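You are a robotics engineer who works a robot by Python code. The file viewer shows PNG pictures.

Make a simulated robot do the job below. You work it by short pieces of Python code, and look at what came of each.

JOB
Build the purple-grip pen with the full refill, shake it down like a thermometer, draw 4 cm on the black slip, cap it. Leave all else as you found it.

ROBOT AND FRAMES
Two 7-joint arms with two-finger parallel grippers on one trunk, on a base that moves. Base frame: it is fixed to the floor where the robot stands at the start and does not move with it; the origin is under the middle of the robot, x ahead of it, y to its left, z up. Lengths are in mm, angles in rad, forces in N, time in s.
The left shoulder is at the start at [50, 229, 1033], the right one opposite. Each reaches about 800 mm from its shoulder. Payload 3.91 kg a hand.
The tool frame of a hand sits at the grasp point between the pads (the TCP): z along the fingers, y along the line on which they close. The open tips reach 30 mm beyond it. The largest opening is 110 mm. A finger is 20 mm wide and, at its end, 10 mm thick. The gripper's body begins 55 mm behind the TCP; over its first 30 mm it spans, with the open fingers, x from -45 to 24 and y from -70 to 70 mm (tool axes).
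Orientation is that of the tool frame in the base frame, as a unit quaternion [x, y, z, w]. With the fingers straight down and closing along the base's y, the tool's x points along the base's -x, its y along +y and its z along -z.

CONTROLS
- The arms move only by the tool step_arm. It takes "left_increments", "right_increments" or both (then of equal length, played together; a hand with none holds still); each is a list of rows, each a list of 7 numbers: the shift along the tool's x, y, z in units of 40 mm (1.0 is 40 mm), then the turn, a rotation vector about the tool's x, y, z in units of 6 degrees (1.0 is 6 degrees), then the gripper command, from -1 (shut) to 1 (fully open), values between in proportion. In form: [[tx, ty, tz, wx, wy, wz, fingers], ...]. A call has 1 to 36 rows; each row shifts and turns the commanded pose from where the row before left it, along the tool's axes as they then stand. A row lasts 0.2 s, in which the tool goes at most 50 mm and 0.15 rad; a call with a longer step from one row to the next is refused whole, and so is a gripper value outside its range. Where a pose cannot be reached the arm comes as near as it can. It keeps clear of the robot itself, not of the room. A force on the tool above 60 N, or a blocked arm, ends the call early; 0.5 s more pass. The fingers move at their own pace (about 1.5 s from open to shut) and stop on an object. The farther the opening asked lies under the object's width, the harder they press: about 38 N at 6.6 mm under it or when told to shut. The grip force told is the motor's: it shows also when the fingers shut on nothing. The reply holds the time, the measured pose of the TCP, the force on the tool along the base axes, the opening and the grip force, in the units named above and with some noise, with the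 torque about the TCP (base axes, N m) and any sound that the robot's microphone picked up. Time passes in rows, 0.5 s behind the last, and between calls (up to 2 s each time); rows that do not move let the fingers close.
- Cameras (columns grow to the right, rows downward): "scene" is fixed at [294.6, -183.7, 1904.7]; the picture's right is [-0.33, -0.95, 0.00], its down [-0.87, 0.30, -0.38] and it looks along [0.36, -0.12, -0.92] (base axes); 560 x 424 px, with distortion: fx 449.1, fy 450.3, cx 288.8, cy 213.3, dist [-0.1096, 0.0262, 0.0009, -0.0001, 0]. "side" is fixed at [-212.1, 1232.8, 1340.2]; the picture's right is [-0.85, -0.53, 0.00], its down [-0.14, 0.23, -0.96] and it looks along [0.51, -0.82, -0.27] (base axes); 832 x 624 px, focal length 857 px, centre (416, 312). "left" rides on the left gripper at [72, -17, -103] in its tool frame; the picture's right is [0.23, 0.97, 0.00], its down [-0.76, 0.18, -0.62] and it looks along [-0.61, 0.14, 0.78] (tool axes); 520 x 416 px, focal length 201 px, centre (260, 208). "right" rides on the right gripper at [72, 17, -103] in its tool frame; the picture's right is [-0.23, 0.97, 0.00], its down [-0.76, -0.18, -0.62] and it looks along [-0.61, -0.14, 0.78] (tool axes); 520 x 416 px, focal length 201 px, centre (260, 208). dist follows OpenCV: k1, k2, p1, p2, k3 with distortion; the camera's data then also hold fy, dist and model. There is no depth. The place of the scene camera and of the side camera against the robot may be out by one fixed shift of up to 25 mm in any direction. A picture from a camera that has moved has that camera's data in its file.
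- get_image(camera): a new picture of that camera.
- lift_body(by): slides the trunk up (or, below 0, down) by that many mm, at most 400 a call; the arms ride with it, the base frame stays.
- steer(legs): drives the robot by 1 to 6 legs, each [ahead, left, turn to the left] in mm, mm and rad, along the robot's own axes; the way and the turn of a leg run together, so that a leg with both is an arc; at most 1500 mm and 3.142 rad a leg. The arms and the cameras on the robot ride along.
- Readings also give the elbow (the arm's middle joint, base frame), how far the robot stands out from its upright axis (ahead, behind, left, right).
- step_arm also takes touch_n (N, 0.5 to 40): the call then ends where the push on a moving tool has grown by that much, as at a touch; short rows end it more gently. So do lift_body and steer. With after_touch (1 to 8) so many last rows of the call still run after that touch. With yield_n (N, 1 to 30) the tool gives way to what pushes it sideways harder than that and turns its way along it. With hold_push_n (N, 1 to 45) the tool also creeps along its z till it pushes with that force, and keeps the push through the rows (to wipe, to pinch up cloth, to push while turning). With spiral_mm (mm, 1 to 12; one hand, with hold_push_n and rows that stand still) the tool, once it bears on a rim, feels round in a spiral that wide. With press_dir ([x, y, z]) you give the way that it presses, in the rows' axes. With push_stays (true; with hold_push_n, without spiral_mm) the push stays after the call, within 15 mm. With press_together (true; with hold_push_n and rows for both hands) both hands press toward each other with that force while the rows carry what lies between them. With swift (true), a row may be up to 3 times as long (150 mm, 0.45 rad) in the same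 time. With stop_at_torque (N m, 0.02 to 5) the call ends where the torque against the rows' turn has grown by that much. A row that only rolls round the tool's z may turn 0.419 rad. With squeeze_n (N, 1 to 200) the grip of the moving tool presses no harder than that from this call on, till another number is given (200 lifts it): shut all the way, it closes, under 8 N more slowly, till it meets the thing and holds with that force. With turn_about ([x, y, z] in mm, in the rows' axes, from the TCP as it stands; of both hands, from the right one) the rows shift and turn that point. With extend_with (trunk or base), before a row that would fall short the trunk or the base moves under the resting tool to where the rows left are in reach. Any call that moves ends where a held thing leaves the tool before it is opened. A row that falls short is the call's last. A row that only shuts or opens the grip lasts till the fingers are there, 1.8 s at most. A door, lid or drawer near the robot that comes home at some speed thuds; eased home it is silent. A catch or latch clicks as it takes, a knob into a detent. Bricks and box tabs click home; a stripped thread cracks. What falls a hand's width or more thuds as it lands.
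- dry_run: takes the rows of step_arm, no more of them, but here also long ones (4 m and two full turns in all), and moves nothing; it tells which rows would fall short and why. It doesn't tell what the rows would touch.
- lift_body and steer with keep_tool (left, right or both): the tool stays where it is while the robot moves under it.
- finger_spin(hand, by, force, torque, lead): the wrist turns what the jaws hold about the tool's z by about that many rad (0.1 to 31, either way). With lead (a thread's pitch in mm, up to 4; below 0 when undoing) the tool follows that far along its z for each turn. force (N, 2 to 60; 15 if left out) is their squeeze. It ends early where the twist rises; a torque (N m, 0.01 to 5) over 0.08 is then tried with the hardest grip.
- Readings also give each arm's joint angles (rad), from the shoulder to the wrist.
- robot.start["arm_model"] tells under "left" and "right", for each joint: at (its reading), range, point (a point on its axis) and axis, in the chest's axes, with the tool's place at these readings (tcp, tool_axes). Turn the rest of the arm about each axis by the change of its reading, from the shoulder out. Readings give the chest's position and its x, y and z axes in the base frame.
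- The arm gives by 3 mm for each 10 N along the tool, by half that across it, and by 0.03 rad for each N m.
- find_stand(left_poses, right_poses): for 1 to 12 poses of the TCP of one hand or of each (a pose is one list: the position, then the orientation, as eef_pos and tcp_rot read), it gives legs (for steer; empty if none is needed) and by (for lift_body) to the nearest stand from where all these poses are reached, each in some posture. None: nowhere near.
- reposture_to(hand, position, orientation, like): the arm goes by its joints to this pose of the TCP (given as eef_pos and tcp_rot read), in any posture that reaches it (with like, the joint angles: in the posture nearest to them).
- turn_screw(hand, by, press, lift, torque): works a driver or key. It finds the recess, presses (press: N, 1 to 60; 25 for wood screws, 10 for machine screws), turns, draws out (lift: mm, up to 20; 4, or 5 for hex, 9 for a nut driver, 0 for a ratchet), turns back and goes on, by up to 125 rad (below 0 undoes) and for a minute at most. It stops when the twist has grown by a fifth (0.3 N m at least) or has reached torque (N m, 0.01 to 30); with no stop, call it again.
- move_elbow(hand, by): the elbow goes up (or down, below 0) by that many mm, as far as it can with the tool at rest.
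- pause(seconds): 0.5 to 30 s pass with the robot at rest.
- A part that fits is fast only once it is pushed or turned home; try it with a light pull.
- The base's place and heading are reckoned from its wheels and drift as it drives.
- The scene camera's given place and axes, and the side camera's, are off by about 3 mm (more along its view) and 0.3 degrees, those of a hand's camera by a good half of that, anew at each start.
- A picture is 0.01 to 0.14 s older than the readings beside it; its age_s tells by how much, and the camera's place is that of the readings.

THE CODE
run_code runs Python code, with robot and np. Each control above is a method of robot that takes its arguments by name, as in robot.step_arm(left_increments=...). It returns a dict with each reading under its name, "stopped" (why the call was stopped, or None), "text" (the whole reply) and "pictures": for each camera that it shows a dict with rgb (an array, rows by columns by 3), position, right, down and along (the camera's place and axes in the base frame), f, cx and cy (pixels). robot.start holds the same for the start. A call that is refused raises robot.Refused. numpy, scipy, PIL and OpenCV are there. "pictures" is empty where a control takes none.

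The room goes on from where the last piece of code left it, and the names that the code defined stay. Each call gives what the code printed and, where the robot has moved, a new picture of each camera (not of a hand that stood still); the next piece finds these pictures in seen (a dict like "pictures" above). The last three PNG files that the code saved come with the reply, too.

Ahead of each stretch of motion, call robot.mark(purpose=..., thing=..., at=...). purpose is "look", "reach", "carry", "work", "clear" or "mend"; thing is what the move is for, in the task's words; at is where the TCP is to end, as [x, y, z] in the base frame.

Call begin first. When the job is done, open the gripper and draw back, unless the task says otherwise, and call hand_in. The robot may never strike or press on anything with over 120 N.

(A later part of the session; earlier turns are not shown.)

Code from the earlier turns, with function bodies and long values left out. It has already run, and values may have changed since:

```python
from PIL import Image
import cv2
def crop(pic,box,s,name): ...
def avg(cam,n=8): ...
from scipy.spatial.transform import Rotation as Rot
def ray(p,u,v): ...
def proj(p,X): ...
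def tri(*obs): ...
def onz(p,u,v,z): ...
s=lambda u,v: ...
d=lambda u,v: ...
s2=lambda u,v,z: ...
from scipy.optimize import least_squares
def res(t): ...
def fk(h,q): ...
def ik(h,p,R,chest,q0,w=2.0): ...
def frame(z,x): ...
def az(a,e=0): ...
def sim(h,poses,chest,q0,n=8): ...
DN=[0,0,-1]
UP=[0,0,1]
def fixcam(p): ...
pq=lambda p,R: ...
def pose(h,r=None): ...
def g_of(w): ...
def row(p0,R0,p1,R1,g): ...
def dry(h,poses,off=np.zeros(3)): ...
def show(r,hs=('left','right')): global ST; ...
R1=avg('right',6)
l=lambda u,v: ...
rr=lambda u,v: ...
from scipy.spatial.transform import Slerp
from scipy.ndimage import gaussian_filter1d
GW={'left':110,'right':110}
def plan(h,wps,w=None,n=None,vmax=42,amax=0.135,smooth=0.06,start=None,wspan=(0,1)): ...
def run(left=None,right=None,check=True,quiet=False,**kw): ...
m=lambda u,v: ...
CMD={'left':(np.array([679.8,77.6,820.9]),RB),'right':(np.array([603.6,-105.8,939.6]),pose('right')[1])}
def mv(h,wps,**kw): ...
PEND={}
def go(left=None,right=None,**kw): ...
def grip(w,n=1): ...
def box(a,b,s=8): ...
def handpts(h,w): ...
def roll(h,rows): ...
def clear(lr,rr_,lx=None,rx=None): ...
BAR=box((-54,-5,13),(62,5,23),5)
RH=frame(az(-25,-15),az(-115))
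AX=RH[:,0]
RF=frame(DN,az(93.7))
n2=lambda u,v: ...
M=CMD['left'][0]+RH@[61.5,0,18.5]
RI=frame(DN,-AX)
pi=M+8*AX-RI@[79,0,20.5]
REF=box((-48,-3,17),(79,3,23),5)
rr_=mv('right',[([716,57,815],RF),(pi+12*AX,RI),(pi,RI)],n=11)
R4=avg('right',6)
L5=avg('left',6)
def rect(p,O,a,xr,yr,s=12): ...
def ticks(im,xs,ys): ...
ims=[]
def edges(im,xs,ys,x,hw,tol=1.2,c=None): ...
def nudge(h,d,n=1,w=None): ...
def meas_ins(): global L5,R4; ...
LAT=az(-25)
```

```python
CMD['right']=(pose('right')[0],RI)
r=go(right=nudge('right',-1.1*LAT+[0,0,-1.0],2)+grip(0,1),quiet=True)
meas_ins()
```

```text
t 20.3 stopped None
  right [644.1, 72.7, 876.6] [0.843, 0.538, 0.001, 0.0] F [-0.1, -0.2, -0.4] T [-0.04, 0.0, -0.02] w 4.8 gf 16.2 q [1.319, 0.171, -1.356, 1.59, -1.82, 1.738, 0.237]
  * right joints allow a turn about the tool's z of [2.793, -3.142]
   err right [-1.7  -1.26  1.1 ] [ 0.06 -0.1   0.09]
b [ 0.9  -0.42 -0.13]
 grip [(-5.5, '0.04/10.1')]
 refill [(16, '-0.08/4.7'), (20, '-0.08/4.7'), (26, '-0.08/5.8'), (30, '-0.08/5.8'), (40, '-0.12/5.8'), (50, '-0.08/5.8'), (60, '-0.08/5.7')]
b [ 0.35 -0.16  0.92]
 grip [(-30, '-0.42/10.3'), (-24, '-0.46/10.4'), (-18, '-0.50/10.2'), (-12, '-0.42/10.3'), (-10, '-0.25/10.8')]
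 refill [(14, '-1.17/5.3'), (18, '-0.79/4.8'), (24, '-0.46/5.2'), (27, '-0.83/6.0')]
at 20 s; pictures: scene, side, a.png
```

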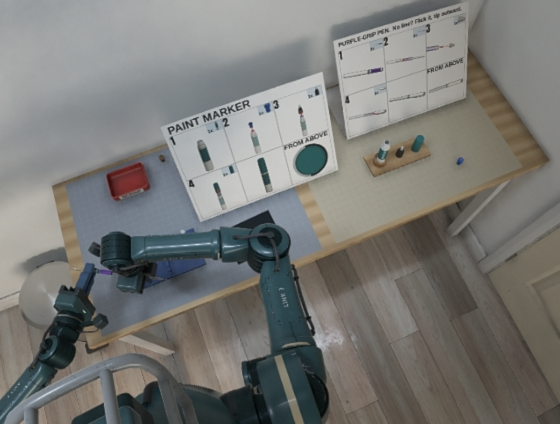

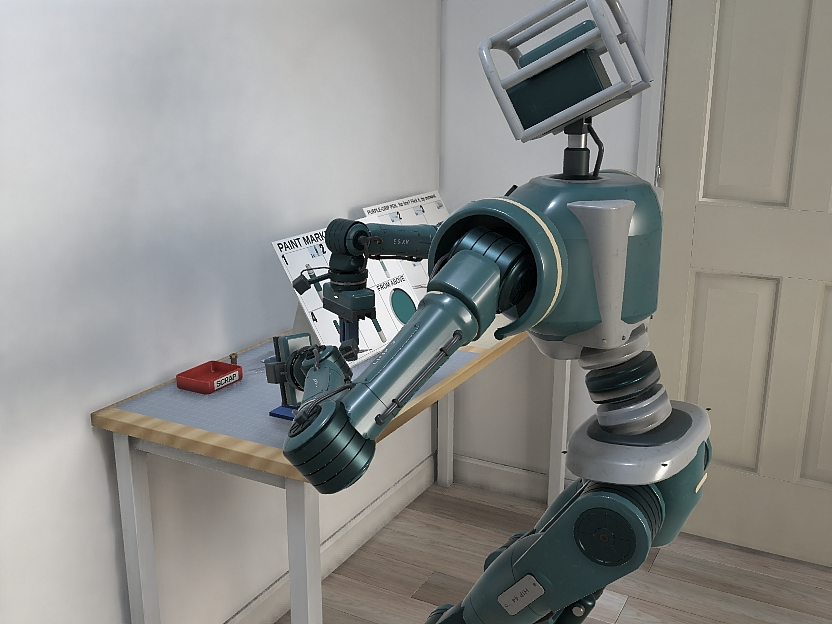

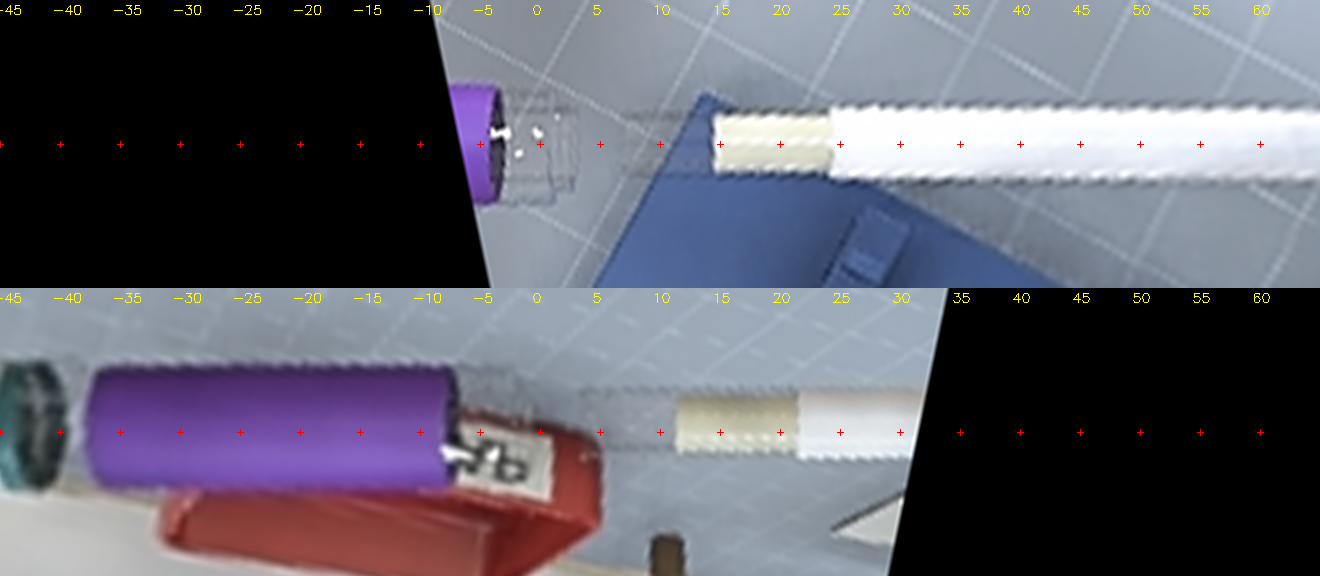

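```python
CMD['right']=(np.array([644.6,72.9,876.0]),RI)
robot.mark(purpose='work',thing='full refill into the barrel',at=(CMD['right'][0]-68*AX).tolist())
r=go(right=nudge('right',-14*AX+[0,0,0.2],7),touch_n=3)
meas_ins()
```

```text
t 22.2 stopped None
  left [690.8, 213.0, 861.3] [-0.425, 0.67, -0.513, 0.327] F [-0.2, 0.1, -0.6] T [0.06, 0.04, 0.04] w 10.0 gf 37.5 q [0.332, 0.984, -0.836, 2.187, -0.19, -0.574, 2.705]
  right [651.2, 85.8, 875.6] [0.843, 0.538, 0.001, 0.0] F [-0.2, 0.2, -0.1] T [0.05, 0.0, -0.03] w 4.8 gf 16.5 q [1.328, 0.124, -1.361, 1.525, -1.826, 1.731, 0.222]
  * right joints allow a turn about the tool's z of [2.793, -3.142]
   err right [ 0.68  0.21 -0.6 ] [ 0.06 -0.1   0.09]
b [ 0.9  -0.42 -0.13]
 grip [(-5.5, '-0.29/10.1')]
 refill [(16, '-0.33/5.8'), (20, '-0.29/5.9'), (26, '-0.29/5.8'), (30, '-0.25/5.8'), (40, '-0.21/5.8'), (50, '-0.17/5.7'), (60, '0.25/6.5')]
b [ 0.35 -0.16  0.92]
 grip [(-30, '-0.42/10.3'), (-24, '-0.46/10.4'), (-18, '-0.54/10.2'), (-12, '-0.42/10.3'), (-10, '-0.25/10.8')]
 refill [(14, '-0.92/6.0'), (18, '-0.25/4.7'), (24, '-0.92/6.0'), (27, '-1.00/6.0')]
at 22 s; pictures: scene, right, side, a.png
```

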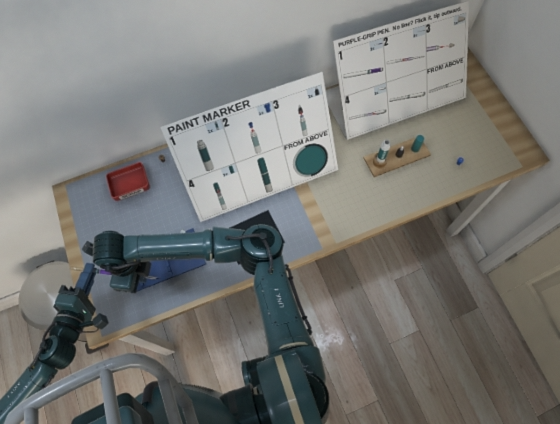

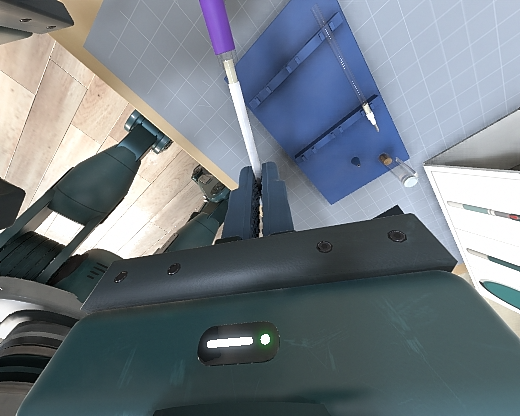

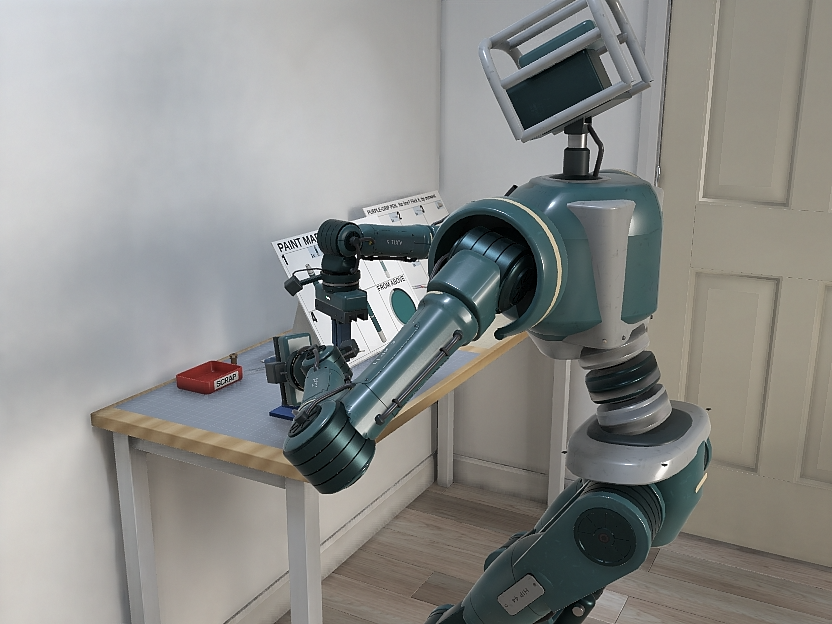

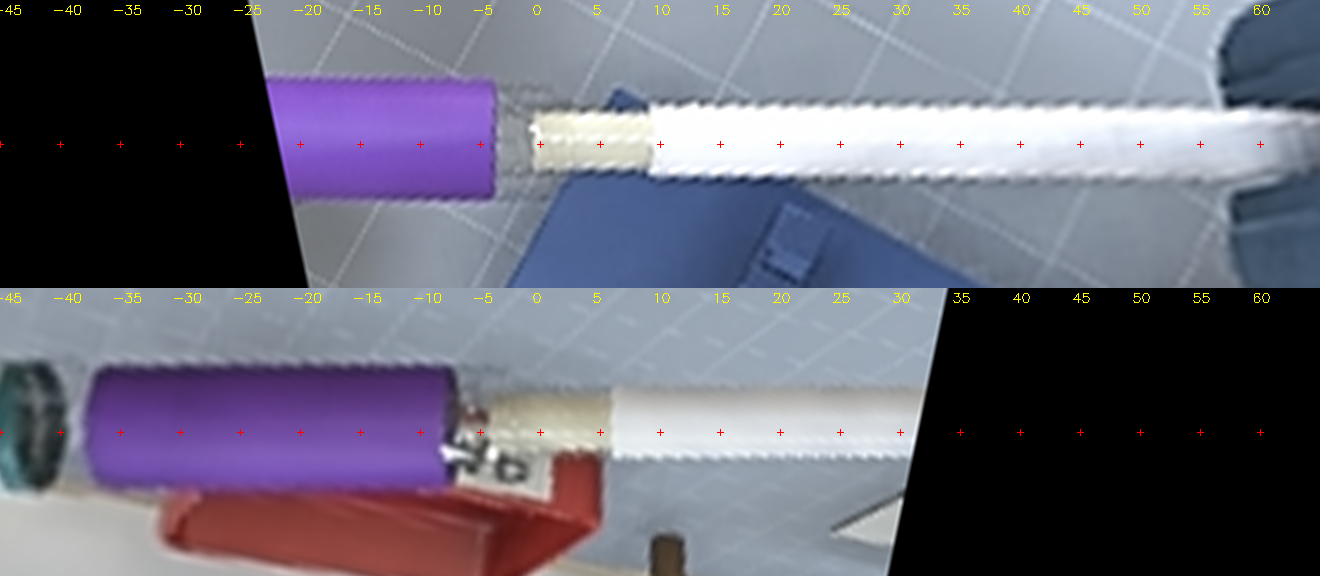

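```python
CMD['right']=(pose('right')[0],RI)
rr_=nudge('right',-55.5*AX+[0,0,0.6],11); clear([],rr_)
r=go(right=rr_,touch_n=4)
meas_ins()
```

```text
gap [25. 25. 25. 25. 25. 25. 25. 25. 25. 25. 22.]
zmin [[808. 808. 808. 808. 808. 808. 808. 808. 808. 808. 808.]
 [846. 846. 846. 846. 846. 846. 846. 846. 846. 846. 846.]]
t 24.8 stopped None
  left [691.0, 213.0, 861.5] [-0.425, 0.67, -0.513, 0.327] F [0.4, 0.0, -0.6] T [0.01, -0.01, -0.03] w 10.0 gf 38.4 q [0.332, 0.984, -0.836, 2.187, -0.19, -0.574, 2.707]
  right [672.9, 134.9, 877.0] [0.843, 0.538, 0.0, -0.001] F [0.3, 0.1, -0.4] T [-0.02, 0.03, 0.01] w 4.8 gf 16.3 q [1.363, -0.051, -1.374, 1.265, -1.833, 1.702, 0.145]
  * right joints allow a turn about the tool's z of [2.967, -3.142]
   err right [-1.76 -1.2   0.8 ] [0.1  0.06 0.09]
b [ 0.9  -0.42 -0.13]
 grip [(-5.5, '-0.62/10.2')]
 refill [(16, '-1.58/5.2'), (20, '1.71/4.1'), (26, '0.71/5.2'), (30, '-3.92/3.5'), (40, '-2.12/4.8'), (50, '-3.88/6.1'), (60, '-5.00/5.8')]
b [ 0.35 -0.16  0.92]
 grip [(-30, '-0.25/10.3'), (-24, '-0.21/10.4'), (-18, '-0.12/10.6'), (-12, '-0.21/10.4'), (-10, '-0.21/10.4')]
 refill [(14, '2.21/5.2'), (18, '4.29/5.9'), (24, '3.75/5.5'), (27, '2.79/6.2')]
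at 25 s; pictures: scene, right, side, a.png
```

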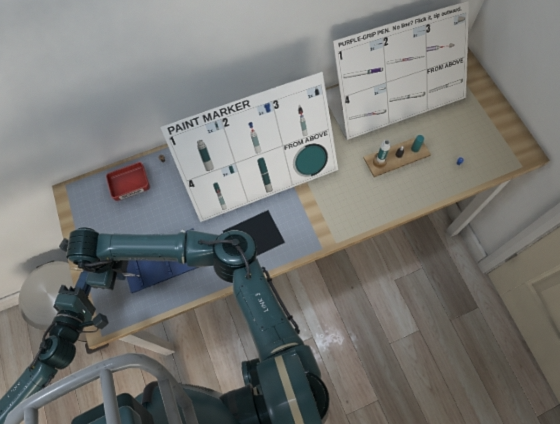

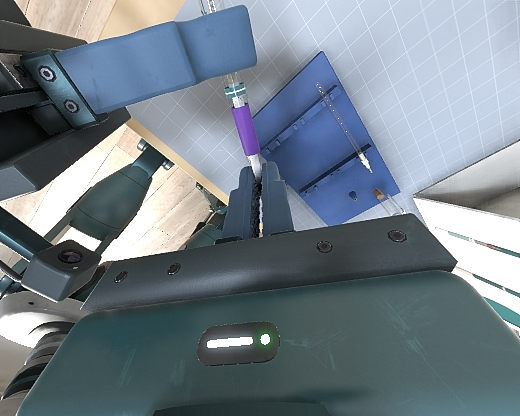

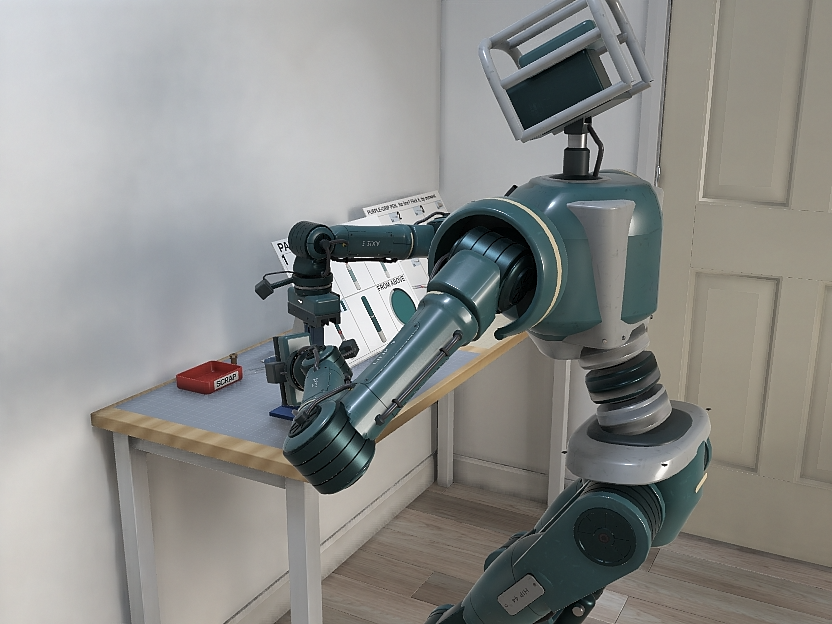

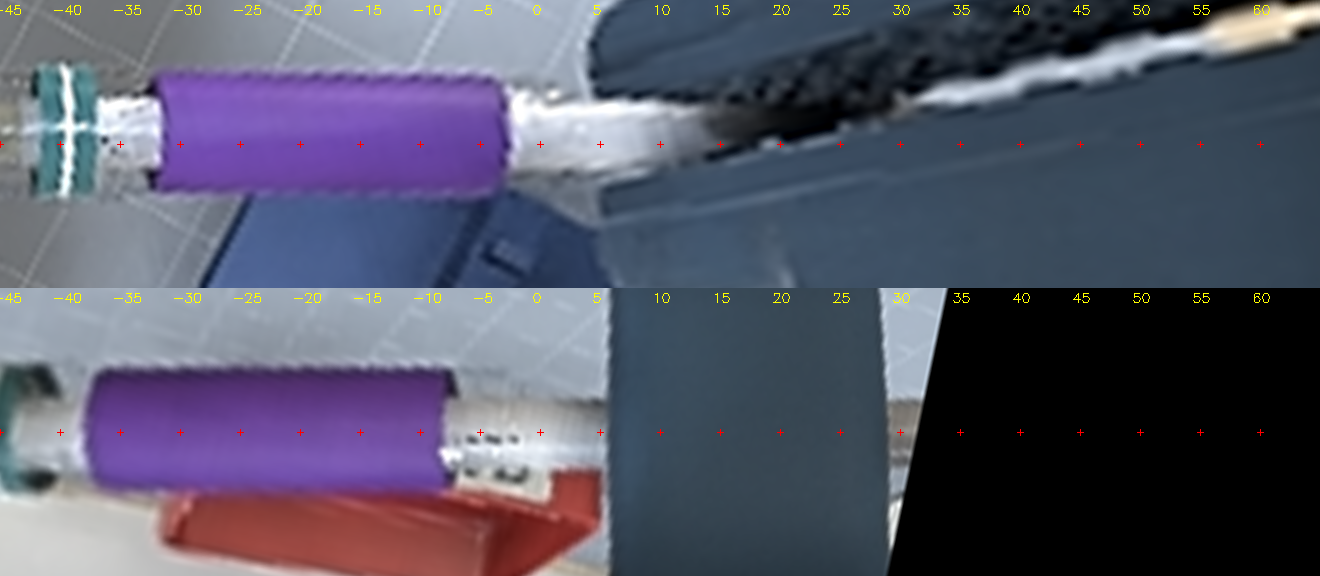

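```python
CMD['right']=(pose('right')[0],RI); CMD['left']=(pose('left')[0],RH)
RC=frame(DN,az(150)); RU=frame(az(-55),UP); U=np.array([675,145,840.])
rr_=grip(24)+mv('right',[([670,127,905],RI),([705,5,895],frame(DN,az(100))),([722.5,-12.3,850],RC),([722.5,-12.3,812],RC)],w=26,n=17,smooth=0.04)
for r_ in rr_: r_[6]=g_of(26)
lr=grip(0,6)+mv('left',[(U-18.5*RU[:,2],RU)],n=18)
PEN=np.r_[BAR,box((62,-3,15),(128,3,21),5)]
clear(lr,rr_,PEN)
print(robot.dry_run(left_increments=lr,right_increments=rr_+grip(26,6))['text'])
```

```text
gap [ 9.  9. 10. 12. 12. 25. 48. 70. 82. 83. 65. 49. 36. 24. 15. 22. 28. 34. 41. 48. 56. 64. 68. 68.]
zmin [[808. 808. 808. 808. 808. 808. 807. 804. 799. 796. 793. 790. 788. 786. 785. 785. 785. 785. 786. 788. 787. 786. 786. 786.]
 [847. 854. 869. 873. 871. 869. 867. 865. 860. 855. 849. 843. 837. 831. 825. 811. 790. 782. 782. 782. 782. 782. 782. 782.]]
every row is in reach
at 25 s; pictures: scene, side
```

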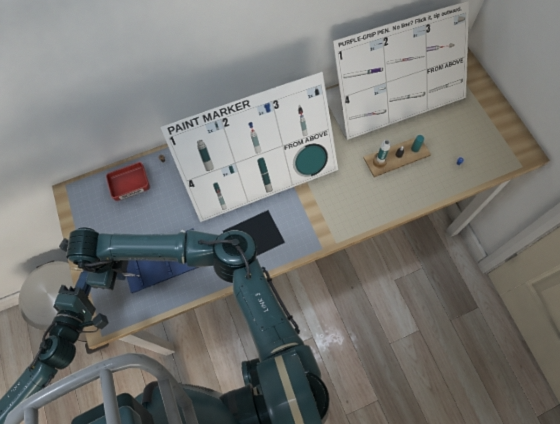

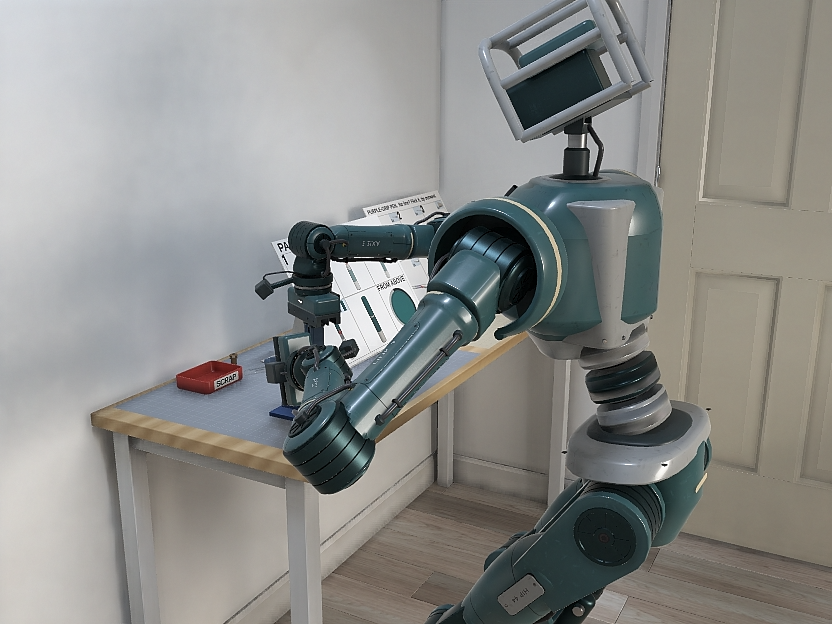

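```python
U=np.array([675,150,845.])
Rm=Slerp([0,1],Rot.from_matrix([RH,RU]))(0.65).as_matrix()
lr=grip(0,6)+mv('left',[([678,205,853],Rm),(U-18.5*RU[:,2],RU)],n=18)
clear(lr,rr_,PEN)
robot.mark(purpose='reach',thing='nose cone (the left hand tips the barrel upright)',at=[722,-12,778])
r=go(lr,rr_); print(r['left_elbow'])
R5=avg('right',6);L6=avg('left',6)
crop(R5,(205,105,305,205),10,'a.png'); crop(L6,(225,15,345,195),6,'b.png')
```

```text
gap [ 9.  9. 10. 12. 12. 25. 49. 73. 87. 81. 63. 49. 37. 28. 31. 43. 52. 57. 62. 66. 70. 73. 73. 73.]
zmin [[808. 808. 808. 808. 808. 808. 807. 804. 800. 797. 795. 793. 791. 790. 789. 789. 790. 791. 792. 793. 792. 791. 791. 791.]
 [847. 854. 869. 873. 871. 869. 867. 865. 860. 855. 849. 843. 837. 831. 825. 811. 790. 782. 782. 782. 782. 782. 782. 782.]]
t 30.4 stopped None
  left [663.8, 164.3, 848.0] [0.627, -0.328, 0.625, 0.329] F [0.1, -1.1, -0.3] T [0.02, 0.01, -0.03] w 10.0 gf 37.8 q [1.014, 1.051, -1.745, 1.922, 1.166, 0.496, 3.025]
  right [724.6, -11.4, 811.9] [0.261, 0.965, -0.001, 0.001] F [-0.3, -0.5, 0.0] T [0.02, 0.02, 0.0] w 25.6 gf 0.1 q [1.306, 0.325, -1.463, 1.377, -1.826, 1.545, -1.571]
  * left joints allow a turn about the tool's z of [6.283, 0.0]
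  * right joints allow a turn about the tool's z of [4.887, -1.396]
   err right [ 2.1  0.9 -0.1] [-0.14 -0.08 -0.27]
   err left [-0.59 -0.85  3.  ] [ 0.    0.18 -0.38]
[408.2, 535.9, 998.9]
at 30 s; pictures: scene, right, left, side, a.png, b.png
```

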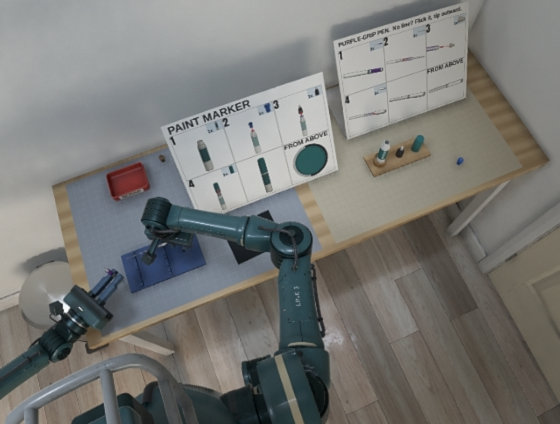

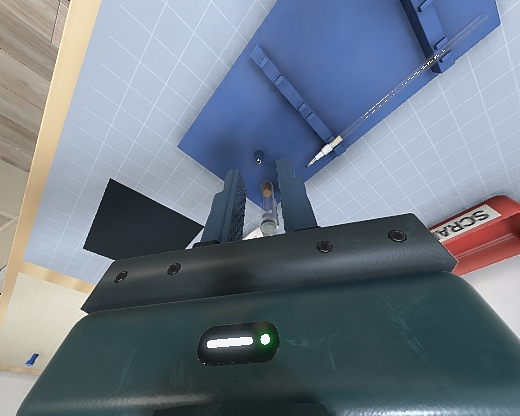

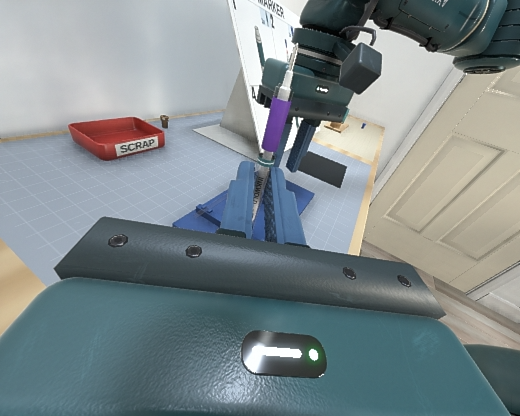

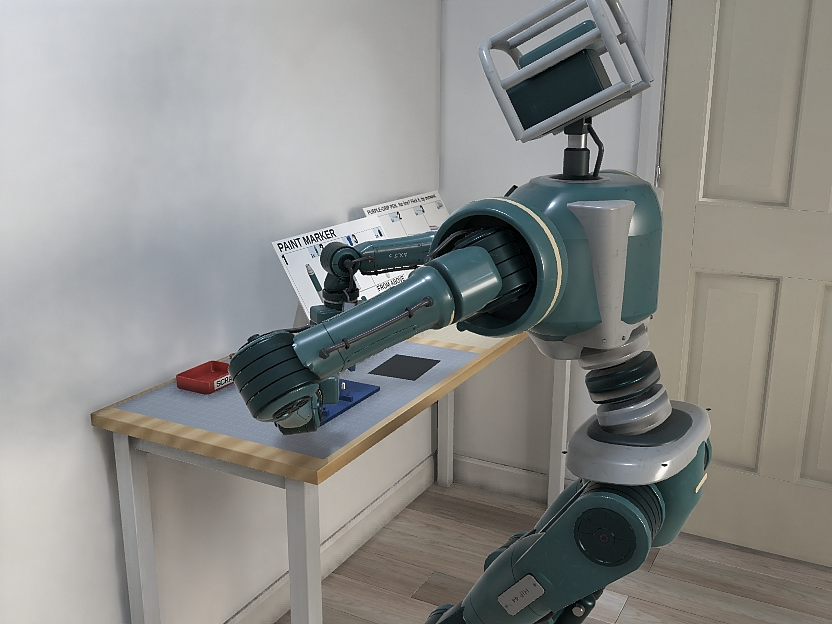

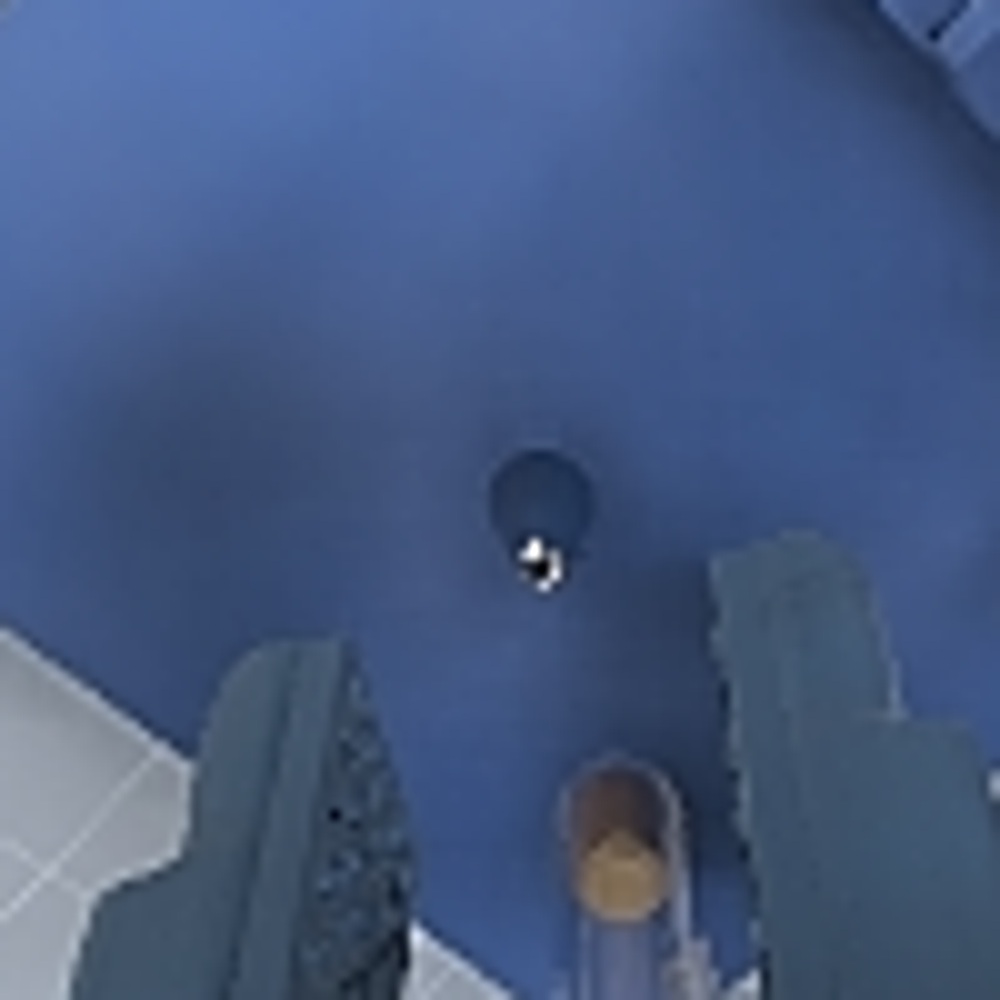

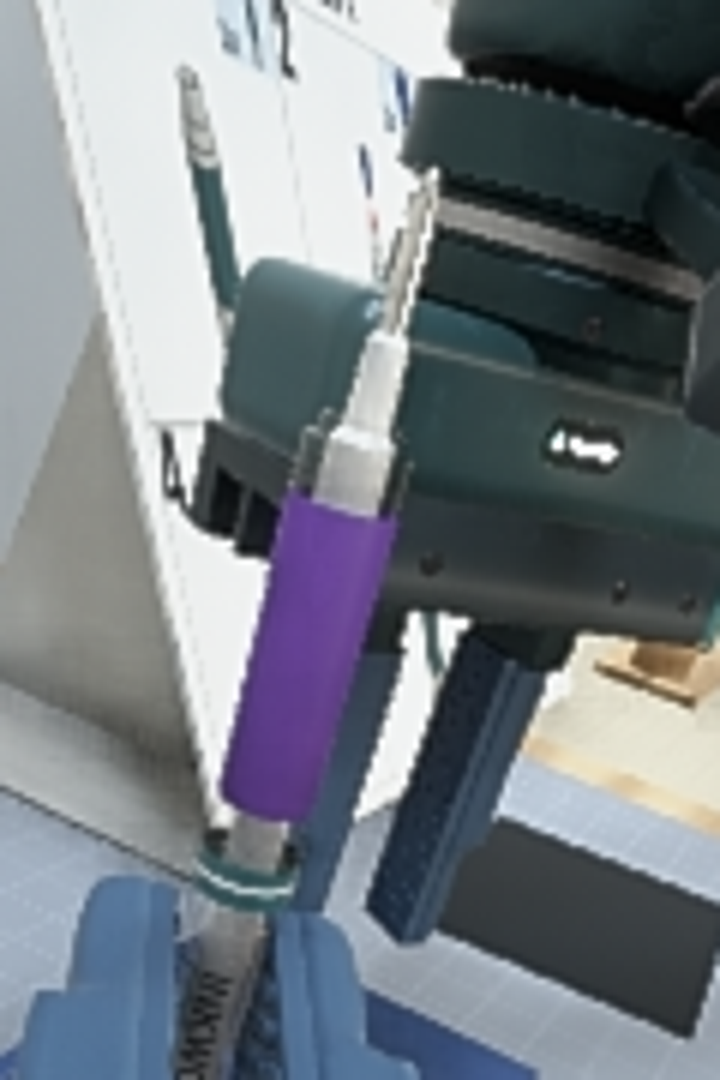

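```python
def toolcam(h,p):
    sy=-1 if h=='left' else 1
    al=np.array([-0.6062,-0.1414*sy,0.7827]); rt=np.array([-0.2272*sy,0.9738,0]); al/=np.linalg.norm(al); rt-=al*(rt@al); rt/=np.linalg.norm(rt)
    return dict(position=np.array([72.4,16.9*sy,-103.]),right=rt,down=np.cross(al,rt),along=al,f=200.8,cx=260.,cy=208.,rgb=p['rgb'])
T5=toolcam('right',R5)
c5=lambda u,v:(205+u/10,105+v/10)
for nm,uv in [('L near',(347,640)),('L far',(413,870)),('R near',(712,555))]:
    print(nm,onz(T5,*c5(*uv),30))
T0=toolcam('right',R1)
crop(R1,(160,170,210,220),12,'t1.png');crop(R1,(322,135,372,185),12,'t2.png');crop(R5,(215,155,265,205),12,'t3.png')
Image.fromarray(np.hstack([np.array(Image.open(f't{i}.png')) for i in(1,2,3)])).save('a.png')
import os
for i in(1,2,3): os.remove(f't{i}.png')
for z in (745,746,747):
    print(z,'base',onz(T5,*c5(542,500),811.9-z),onz(R5,*c5(542,500),z))
print('base tri',tri((R5,*c5(542,500)),rr(321,630),n2(674,1057),m(365,8)))
print('top tri',tri((R5,*c5(541,568)),rr(338,662),n2(681,1092)))
print('nr corner',tri((R5,177.3,146.5),rr(66,437)))
pL,RL=pose('left'); TL=toolcam('left',L6)
im,xs,ys,b=rect(TL,np.array([0,0,18.5]),np.array([1.,0,0]),(10,95),(-12,12),14); Image.fromarray(ticks(im,xs,ys)).save('b.png')
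D2=avg('side',8); crop(D2,(325,370,360,400),25,'c.png')
```

```text
L near [  8.35 -13.32  30.  ]
L far [-12.29 -14.05  30.  ]
R near [ 8.87 13.93 30.  ]
745 base [-0.1  -0.74 66.9 ] [723.57 -13.04 745.  ]
746 base [ 0.33 -0.64 65.9 ] [723.25 -12.73 746.  ]
747 base [ 0.75 -0.54 64.9 ] [722.93 -12.43 747.  ]
base tri (array([723.  , -12.38, 747.13]), [0.1, 0.8, 0.7, 0.4])
top tri (array([723.5 , -12.68, 759.12]), [0.3, 0.6, 0.6])
nr corner (array([669.4 , -59.97, 744.89]), [0.5, 0.5])
at 30 s; pictures: a.png, b.png, c.png
```

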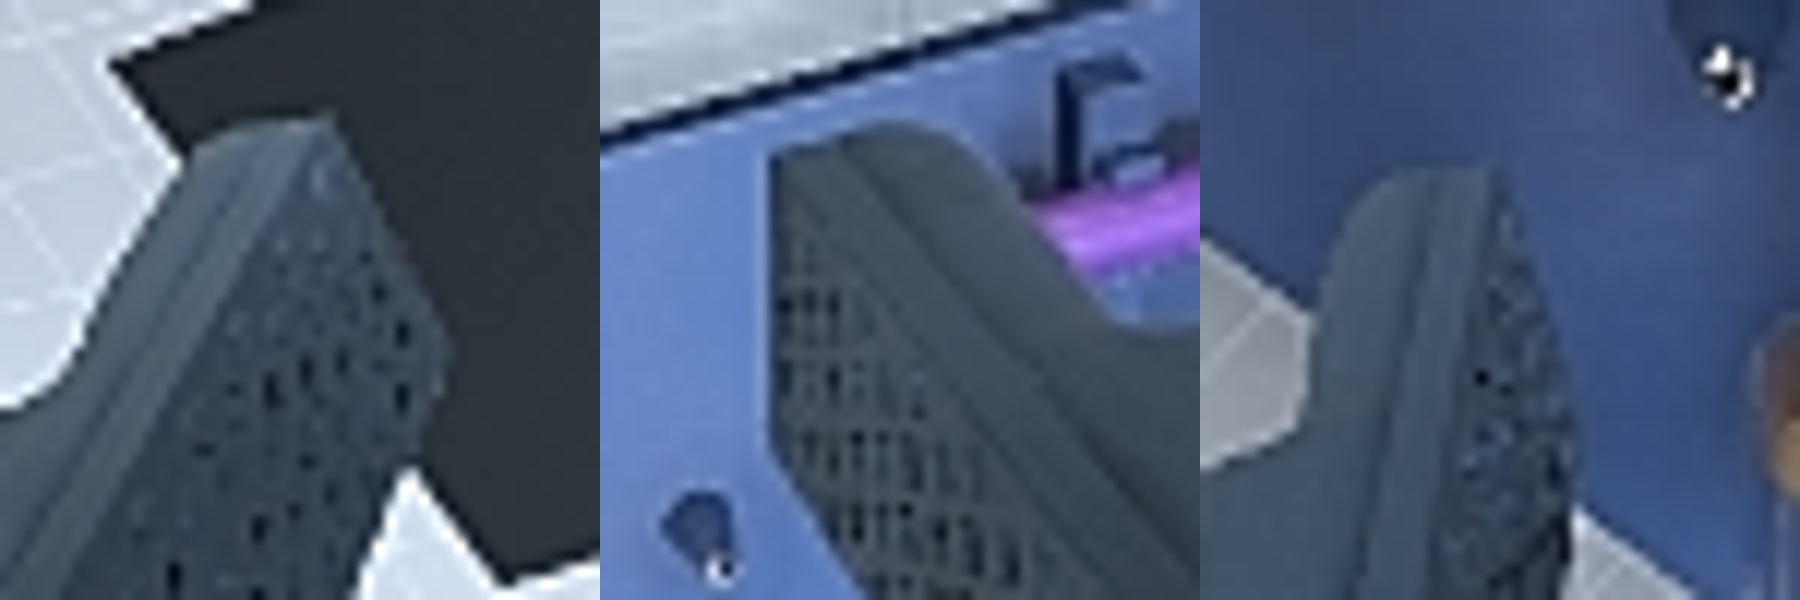

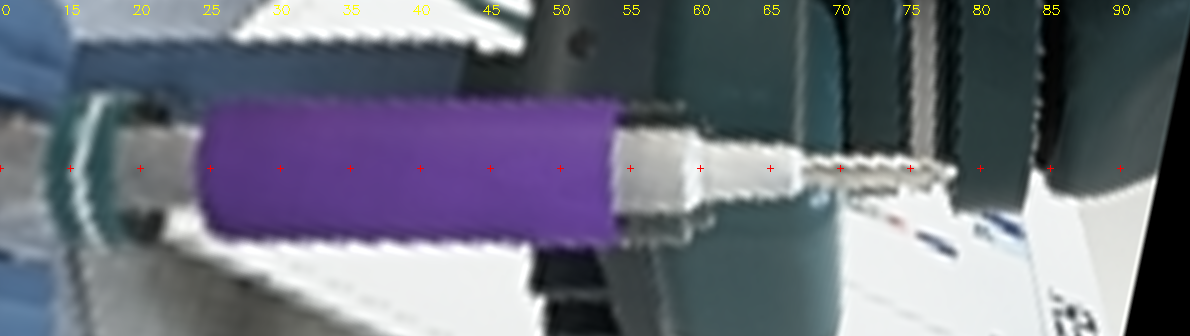

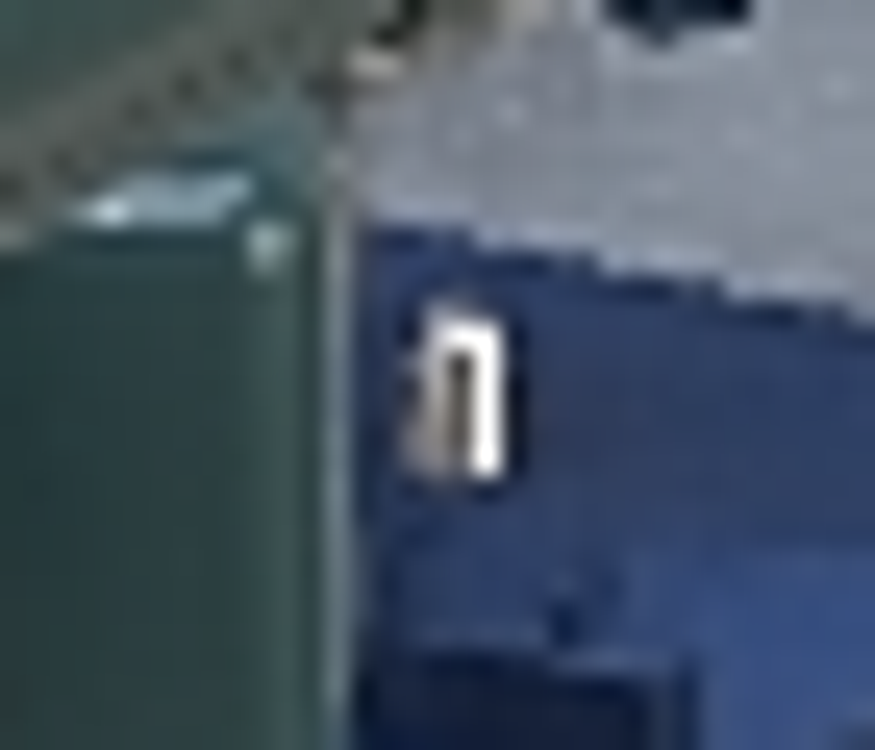

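```python
obs=[((160+330/12,170+115/12),1,-55),((160+455/12,170+345/12),-1,-55),((322+170/12,135+152/12),1,55),((322+170/12,135+448/12),-1,55),((215+293/12,155+165/12),1,-12.8),((215+380/12,155+445/12),-1,-12.8),(c5(712,555),1,12.8)]
for uv,sx,y in obs: print(sx,y,onz(T5,*uv,30))
def f(x):
    c=dict(T5); c['position']=T5['position']+x[:3]
    return np.concatenate([proj(c,[sx*x[3],y+np.sign(y)*x[4],30])-uv for uv,sx,y in obs])
o=least_squares(f,[0,0,0,10,0]); print(o.x,o.fun); DCR=o.x[:3]
T5c=dict(T5); T5c['position']=T5['position']+DCR
print('tray z with the corrected camera',745.5-DCR[2]); print(onz(T5c,*c5(542,500),811.9-746+DCR[2]))
```

```text
1 -55 [  8.82 -54.56  30.  ]
-1 -55 [ -9.7  -54.29  30.  ]
1 55 [ 8.85 55.5  30.  ]
-1 55 [-10.53  55.55  30.  ]
1 -12.8 [  8.59 -13.46  30.  ]
-1 -12.8 [-12.43 -13.79  30.  ]
1 12.8 [ 8.87 13.93 30.  ]
[ 2.6  -0.02 -2.81 10.04  1.26] [-0.19  0.09  0.1   1.24 -0.06  0.11 -0.12  0.43  0.   -0.25 -0.06 -1.68  0.31  0.05]
tray z with the corrected camera 748.3078661307677
[ 2.93 -0.66 63.09]
at 30 s; pictures: none, as the robot has not moved
```

```python
CMD['right']=(pose('right')[0],RC); CMD['left']=(pose('left')[0],RU)
def trow(d,w,rv=(0,0,0)): return list(map(float,np.r_[np.array(d)/40,np.degrees(rv)/6,g_of(w)]))
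robot.mark(purpose='reach',thing='nose cone',at=[723,-12,776])
rows=[trow((0.25,-0.17,5),26-k) for k in range(1,7)]+[trow((0,0,1),20)]*10
r=run(right=rows,touch_n=2.5,quiet=True)
R6=avg('right',6); crop(R6,(215,135,305,215),11,'a.png')
```

```text
t 33.4 stopped stopped in row 13 (right hand): the force on the tool changed by as much as was asked; the commanded pose now lies on the row's line, as far along as the tool got
  right [722.4, -10.6, 778.9] [0.261, 0.965, 0.0, 0.0] F [-0.9, 0.0, 0.4] T [0.04, -0.02, 0.0] w 19.7 gf 0.2 q [1.255, 0.314, -1.492, 1.347, -1.862, 1.484, -1.58]
  * right joints allow a turn about the tool's z of [5.061, -1.396]
  * stopped in row 13 (right hand) the force on the tool changed by as much as was asked; the commanded pose now lies on the row's line, as far along as the tool got
at 33 s; pictures: scene, right, left, side, a.png
```

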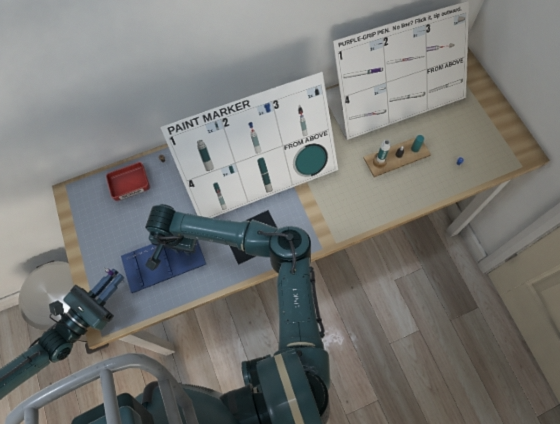

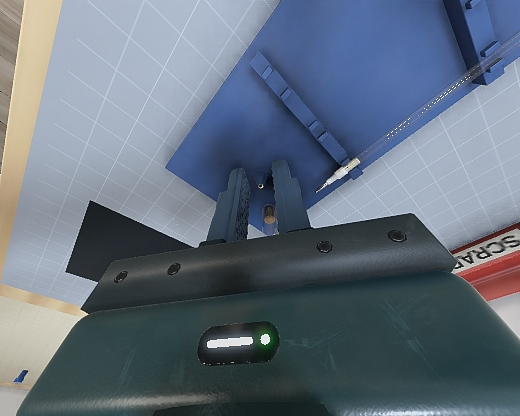

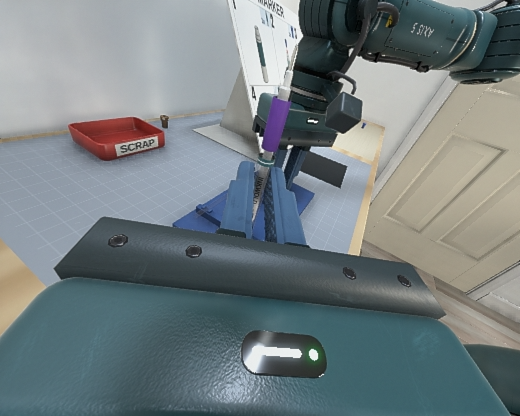

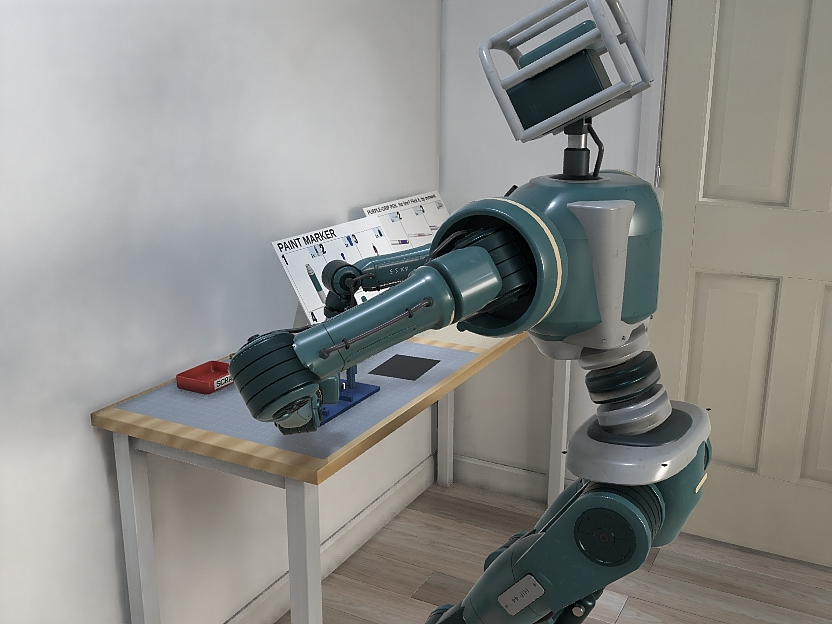

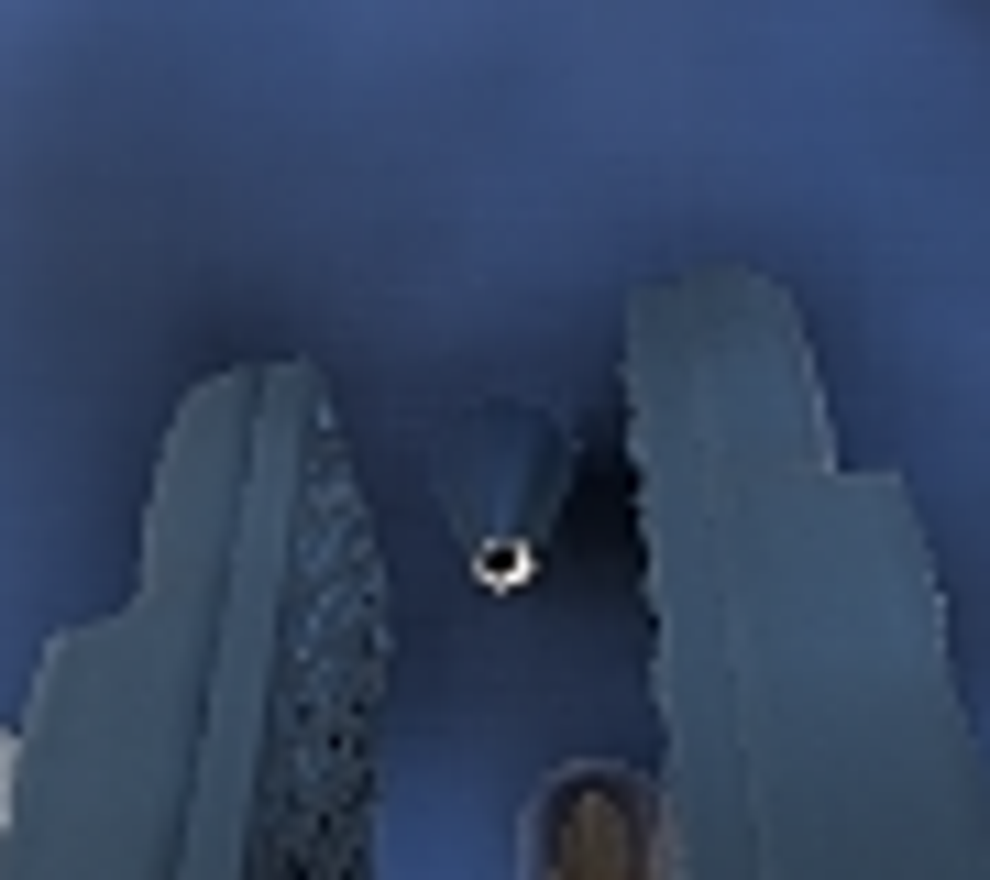

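```python
def topview(h,p,z,r=20,s=20,c=(0,0)):
    T=toolcam(h,p); ys=np.arange(-r*s,r*s)/s; Y,X=np.meshgrid(ys,-ys)
    uv=proj(T,np.c_[X.ravel()+c[0],Y.ravel()+c[1],np.full(X.size,z)])-.5
    im=cv2.remap(p['rgb'].astype(np.float32),uv[:,0].reshape(X.shape).astype(np.float32),uv[:,1].reshape(X.shape).astype(np.float32),cv2.INTER_CUBIC)
    lo,hi=np.percentile(im,[1,97],axis=(0,1)); im=np.clip((im-lo)/(hi-lo)*255,0,255).astype(np.uint8).copy()
    for a in range(-15,16,5):
        for b in range(-15,16,5): cv2.drawMarker(im,((r+a)*s,(r+b)*s),(255,0,0),cv2.MARKER_CROSS,16 if a==b==0 else 6,1)
    return im
Image.fromarray(topview('right',R6,30)).save('a.png')
```

```text
at 33 s; pictures: a.png
```

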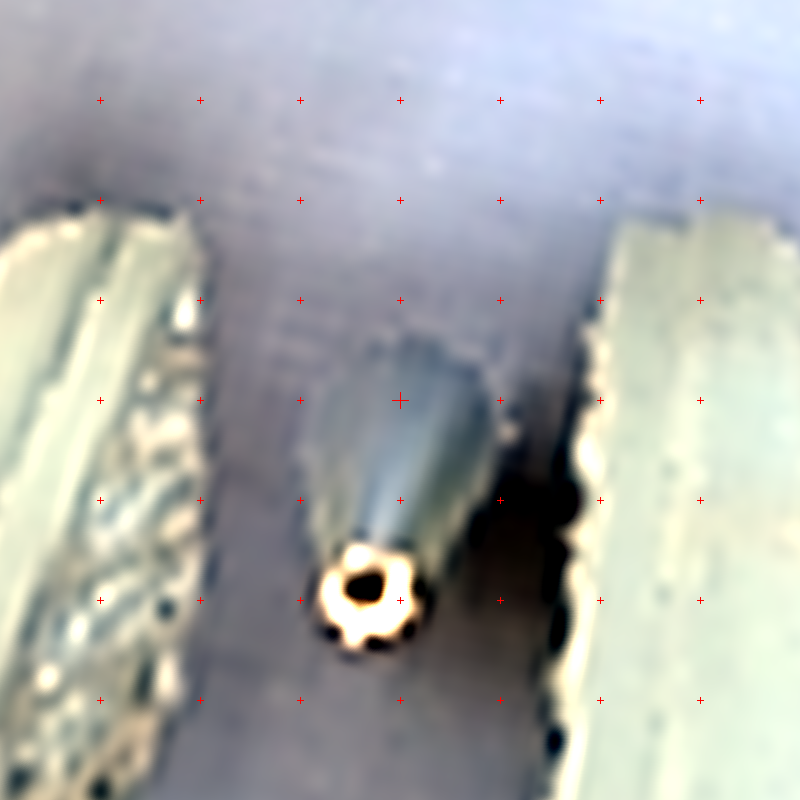

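```python
r=run(right=[trow((-1.0,-0.2,-0.4),15),trow((0,0,0),0)],squeeze_n=14,quiet=True)
R7=avg('right',6); Image.fromarray(topview('right',R7,30)).save('a.png')
```

```text
t 34.7 stopped None
  right [722.6, -12.8, 778.2] [0.26, 0.966, 0.0, 0.0] F [-0.4, -0.4, -0.1] T [0.01, 0.0, 0.0] w 8.4 gf 27.2 q [1.255, 0.316, -1.492, 1.346, -1.861, 1.484, -1.583]
  * right joints allow a turn about the tool's z of [5.061, -1.396]
at 35 s; pictures: scene, right, left, side, a.png
```

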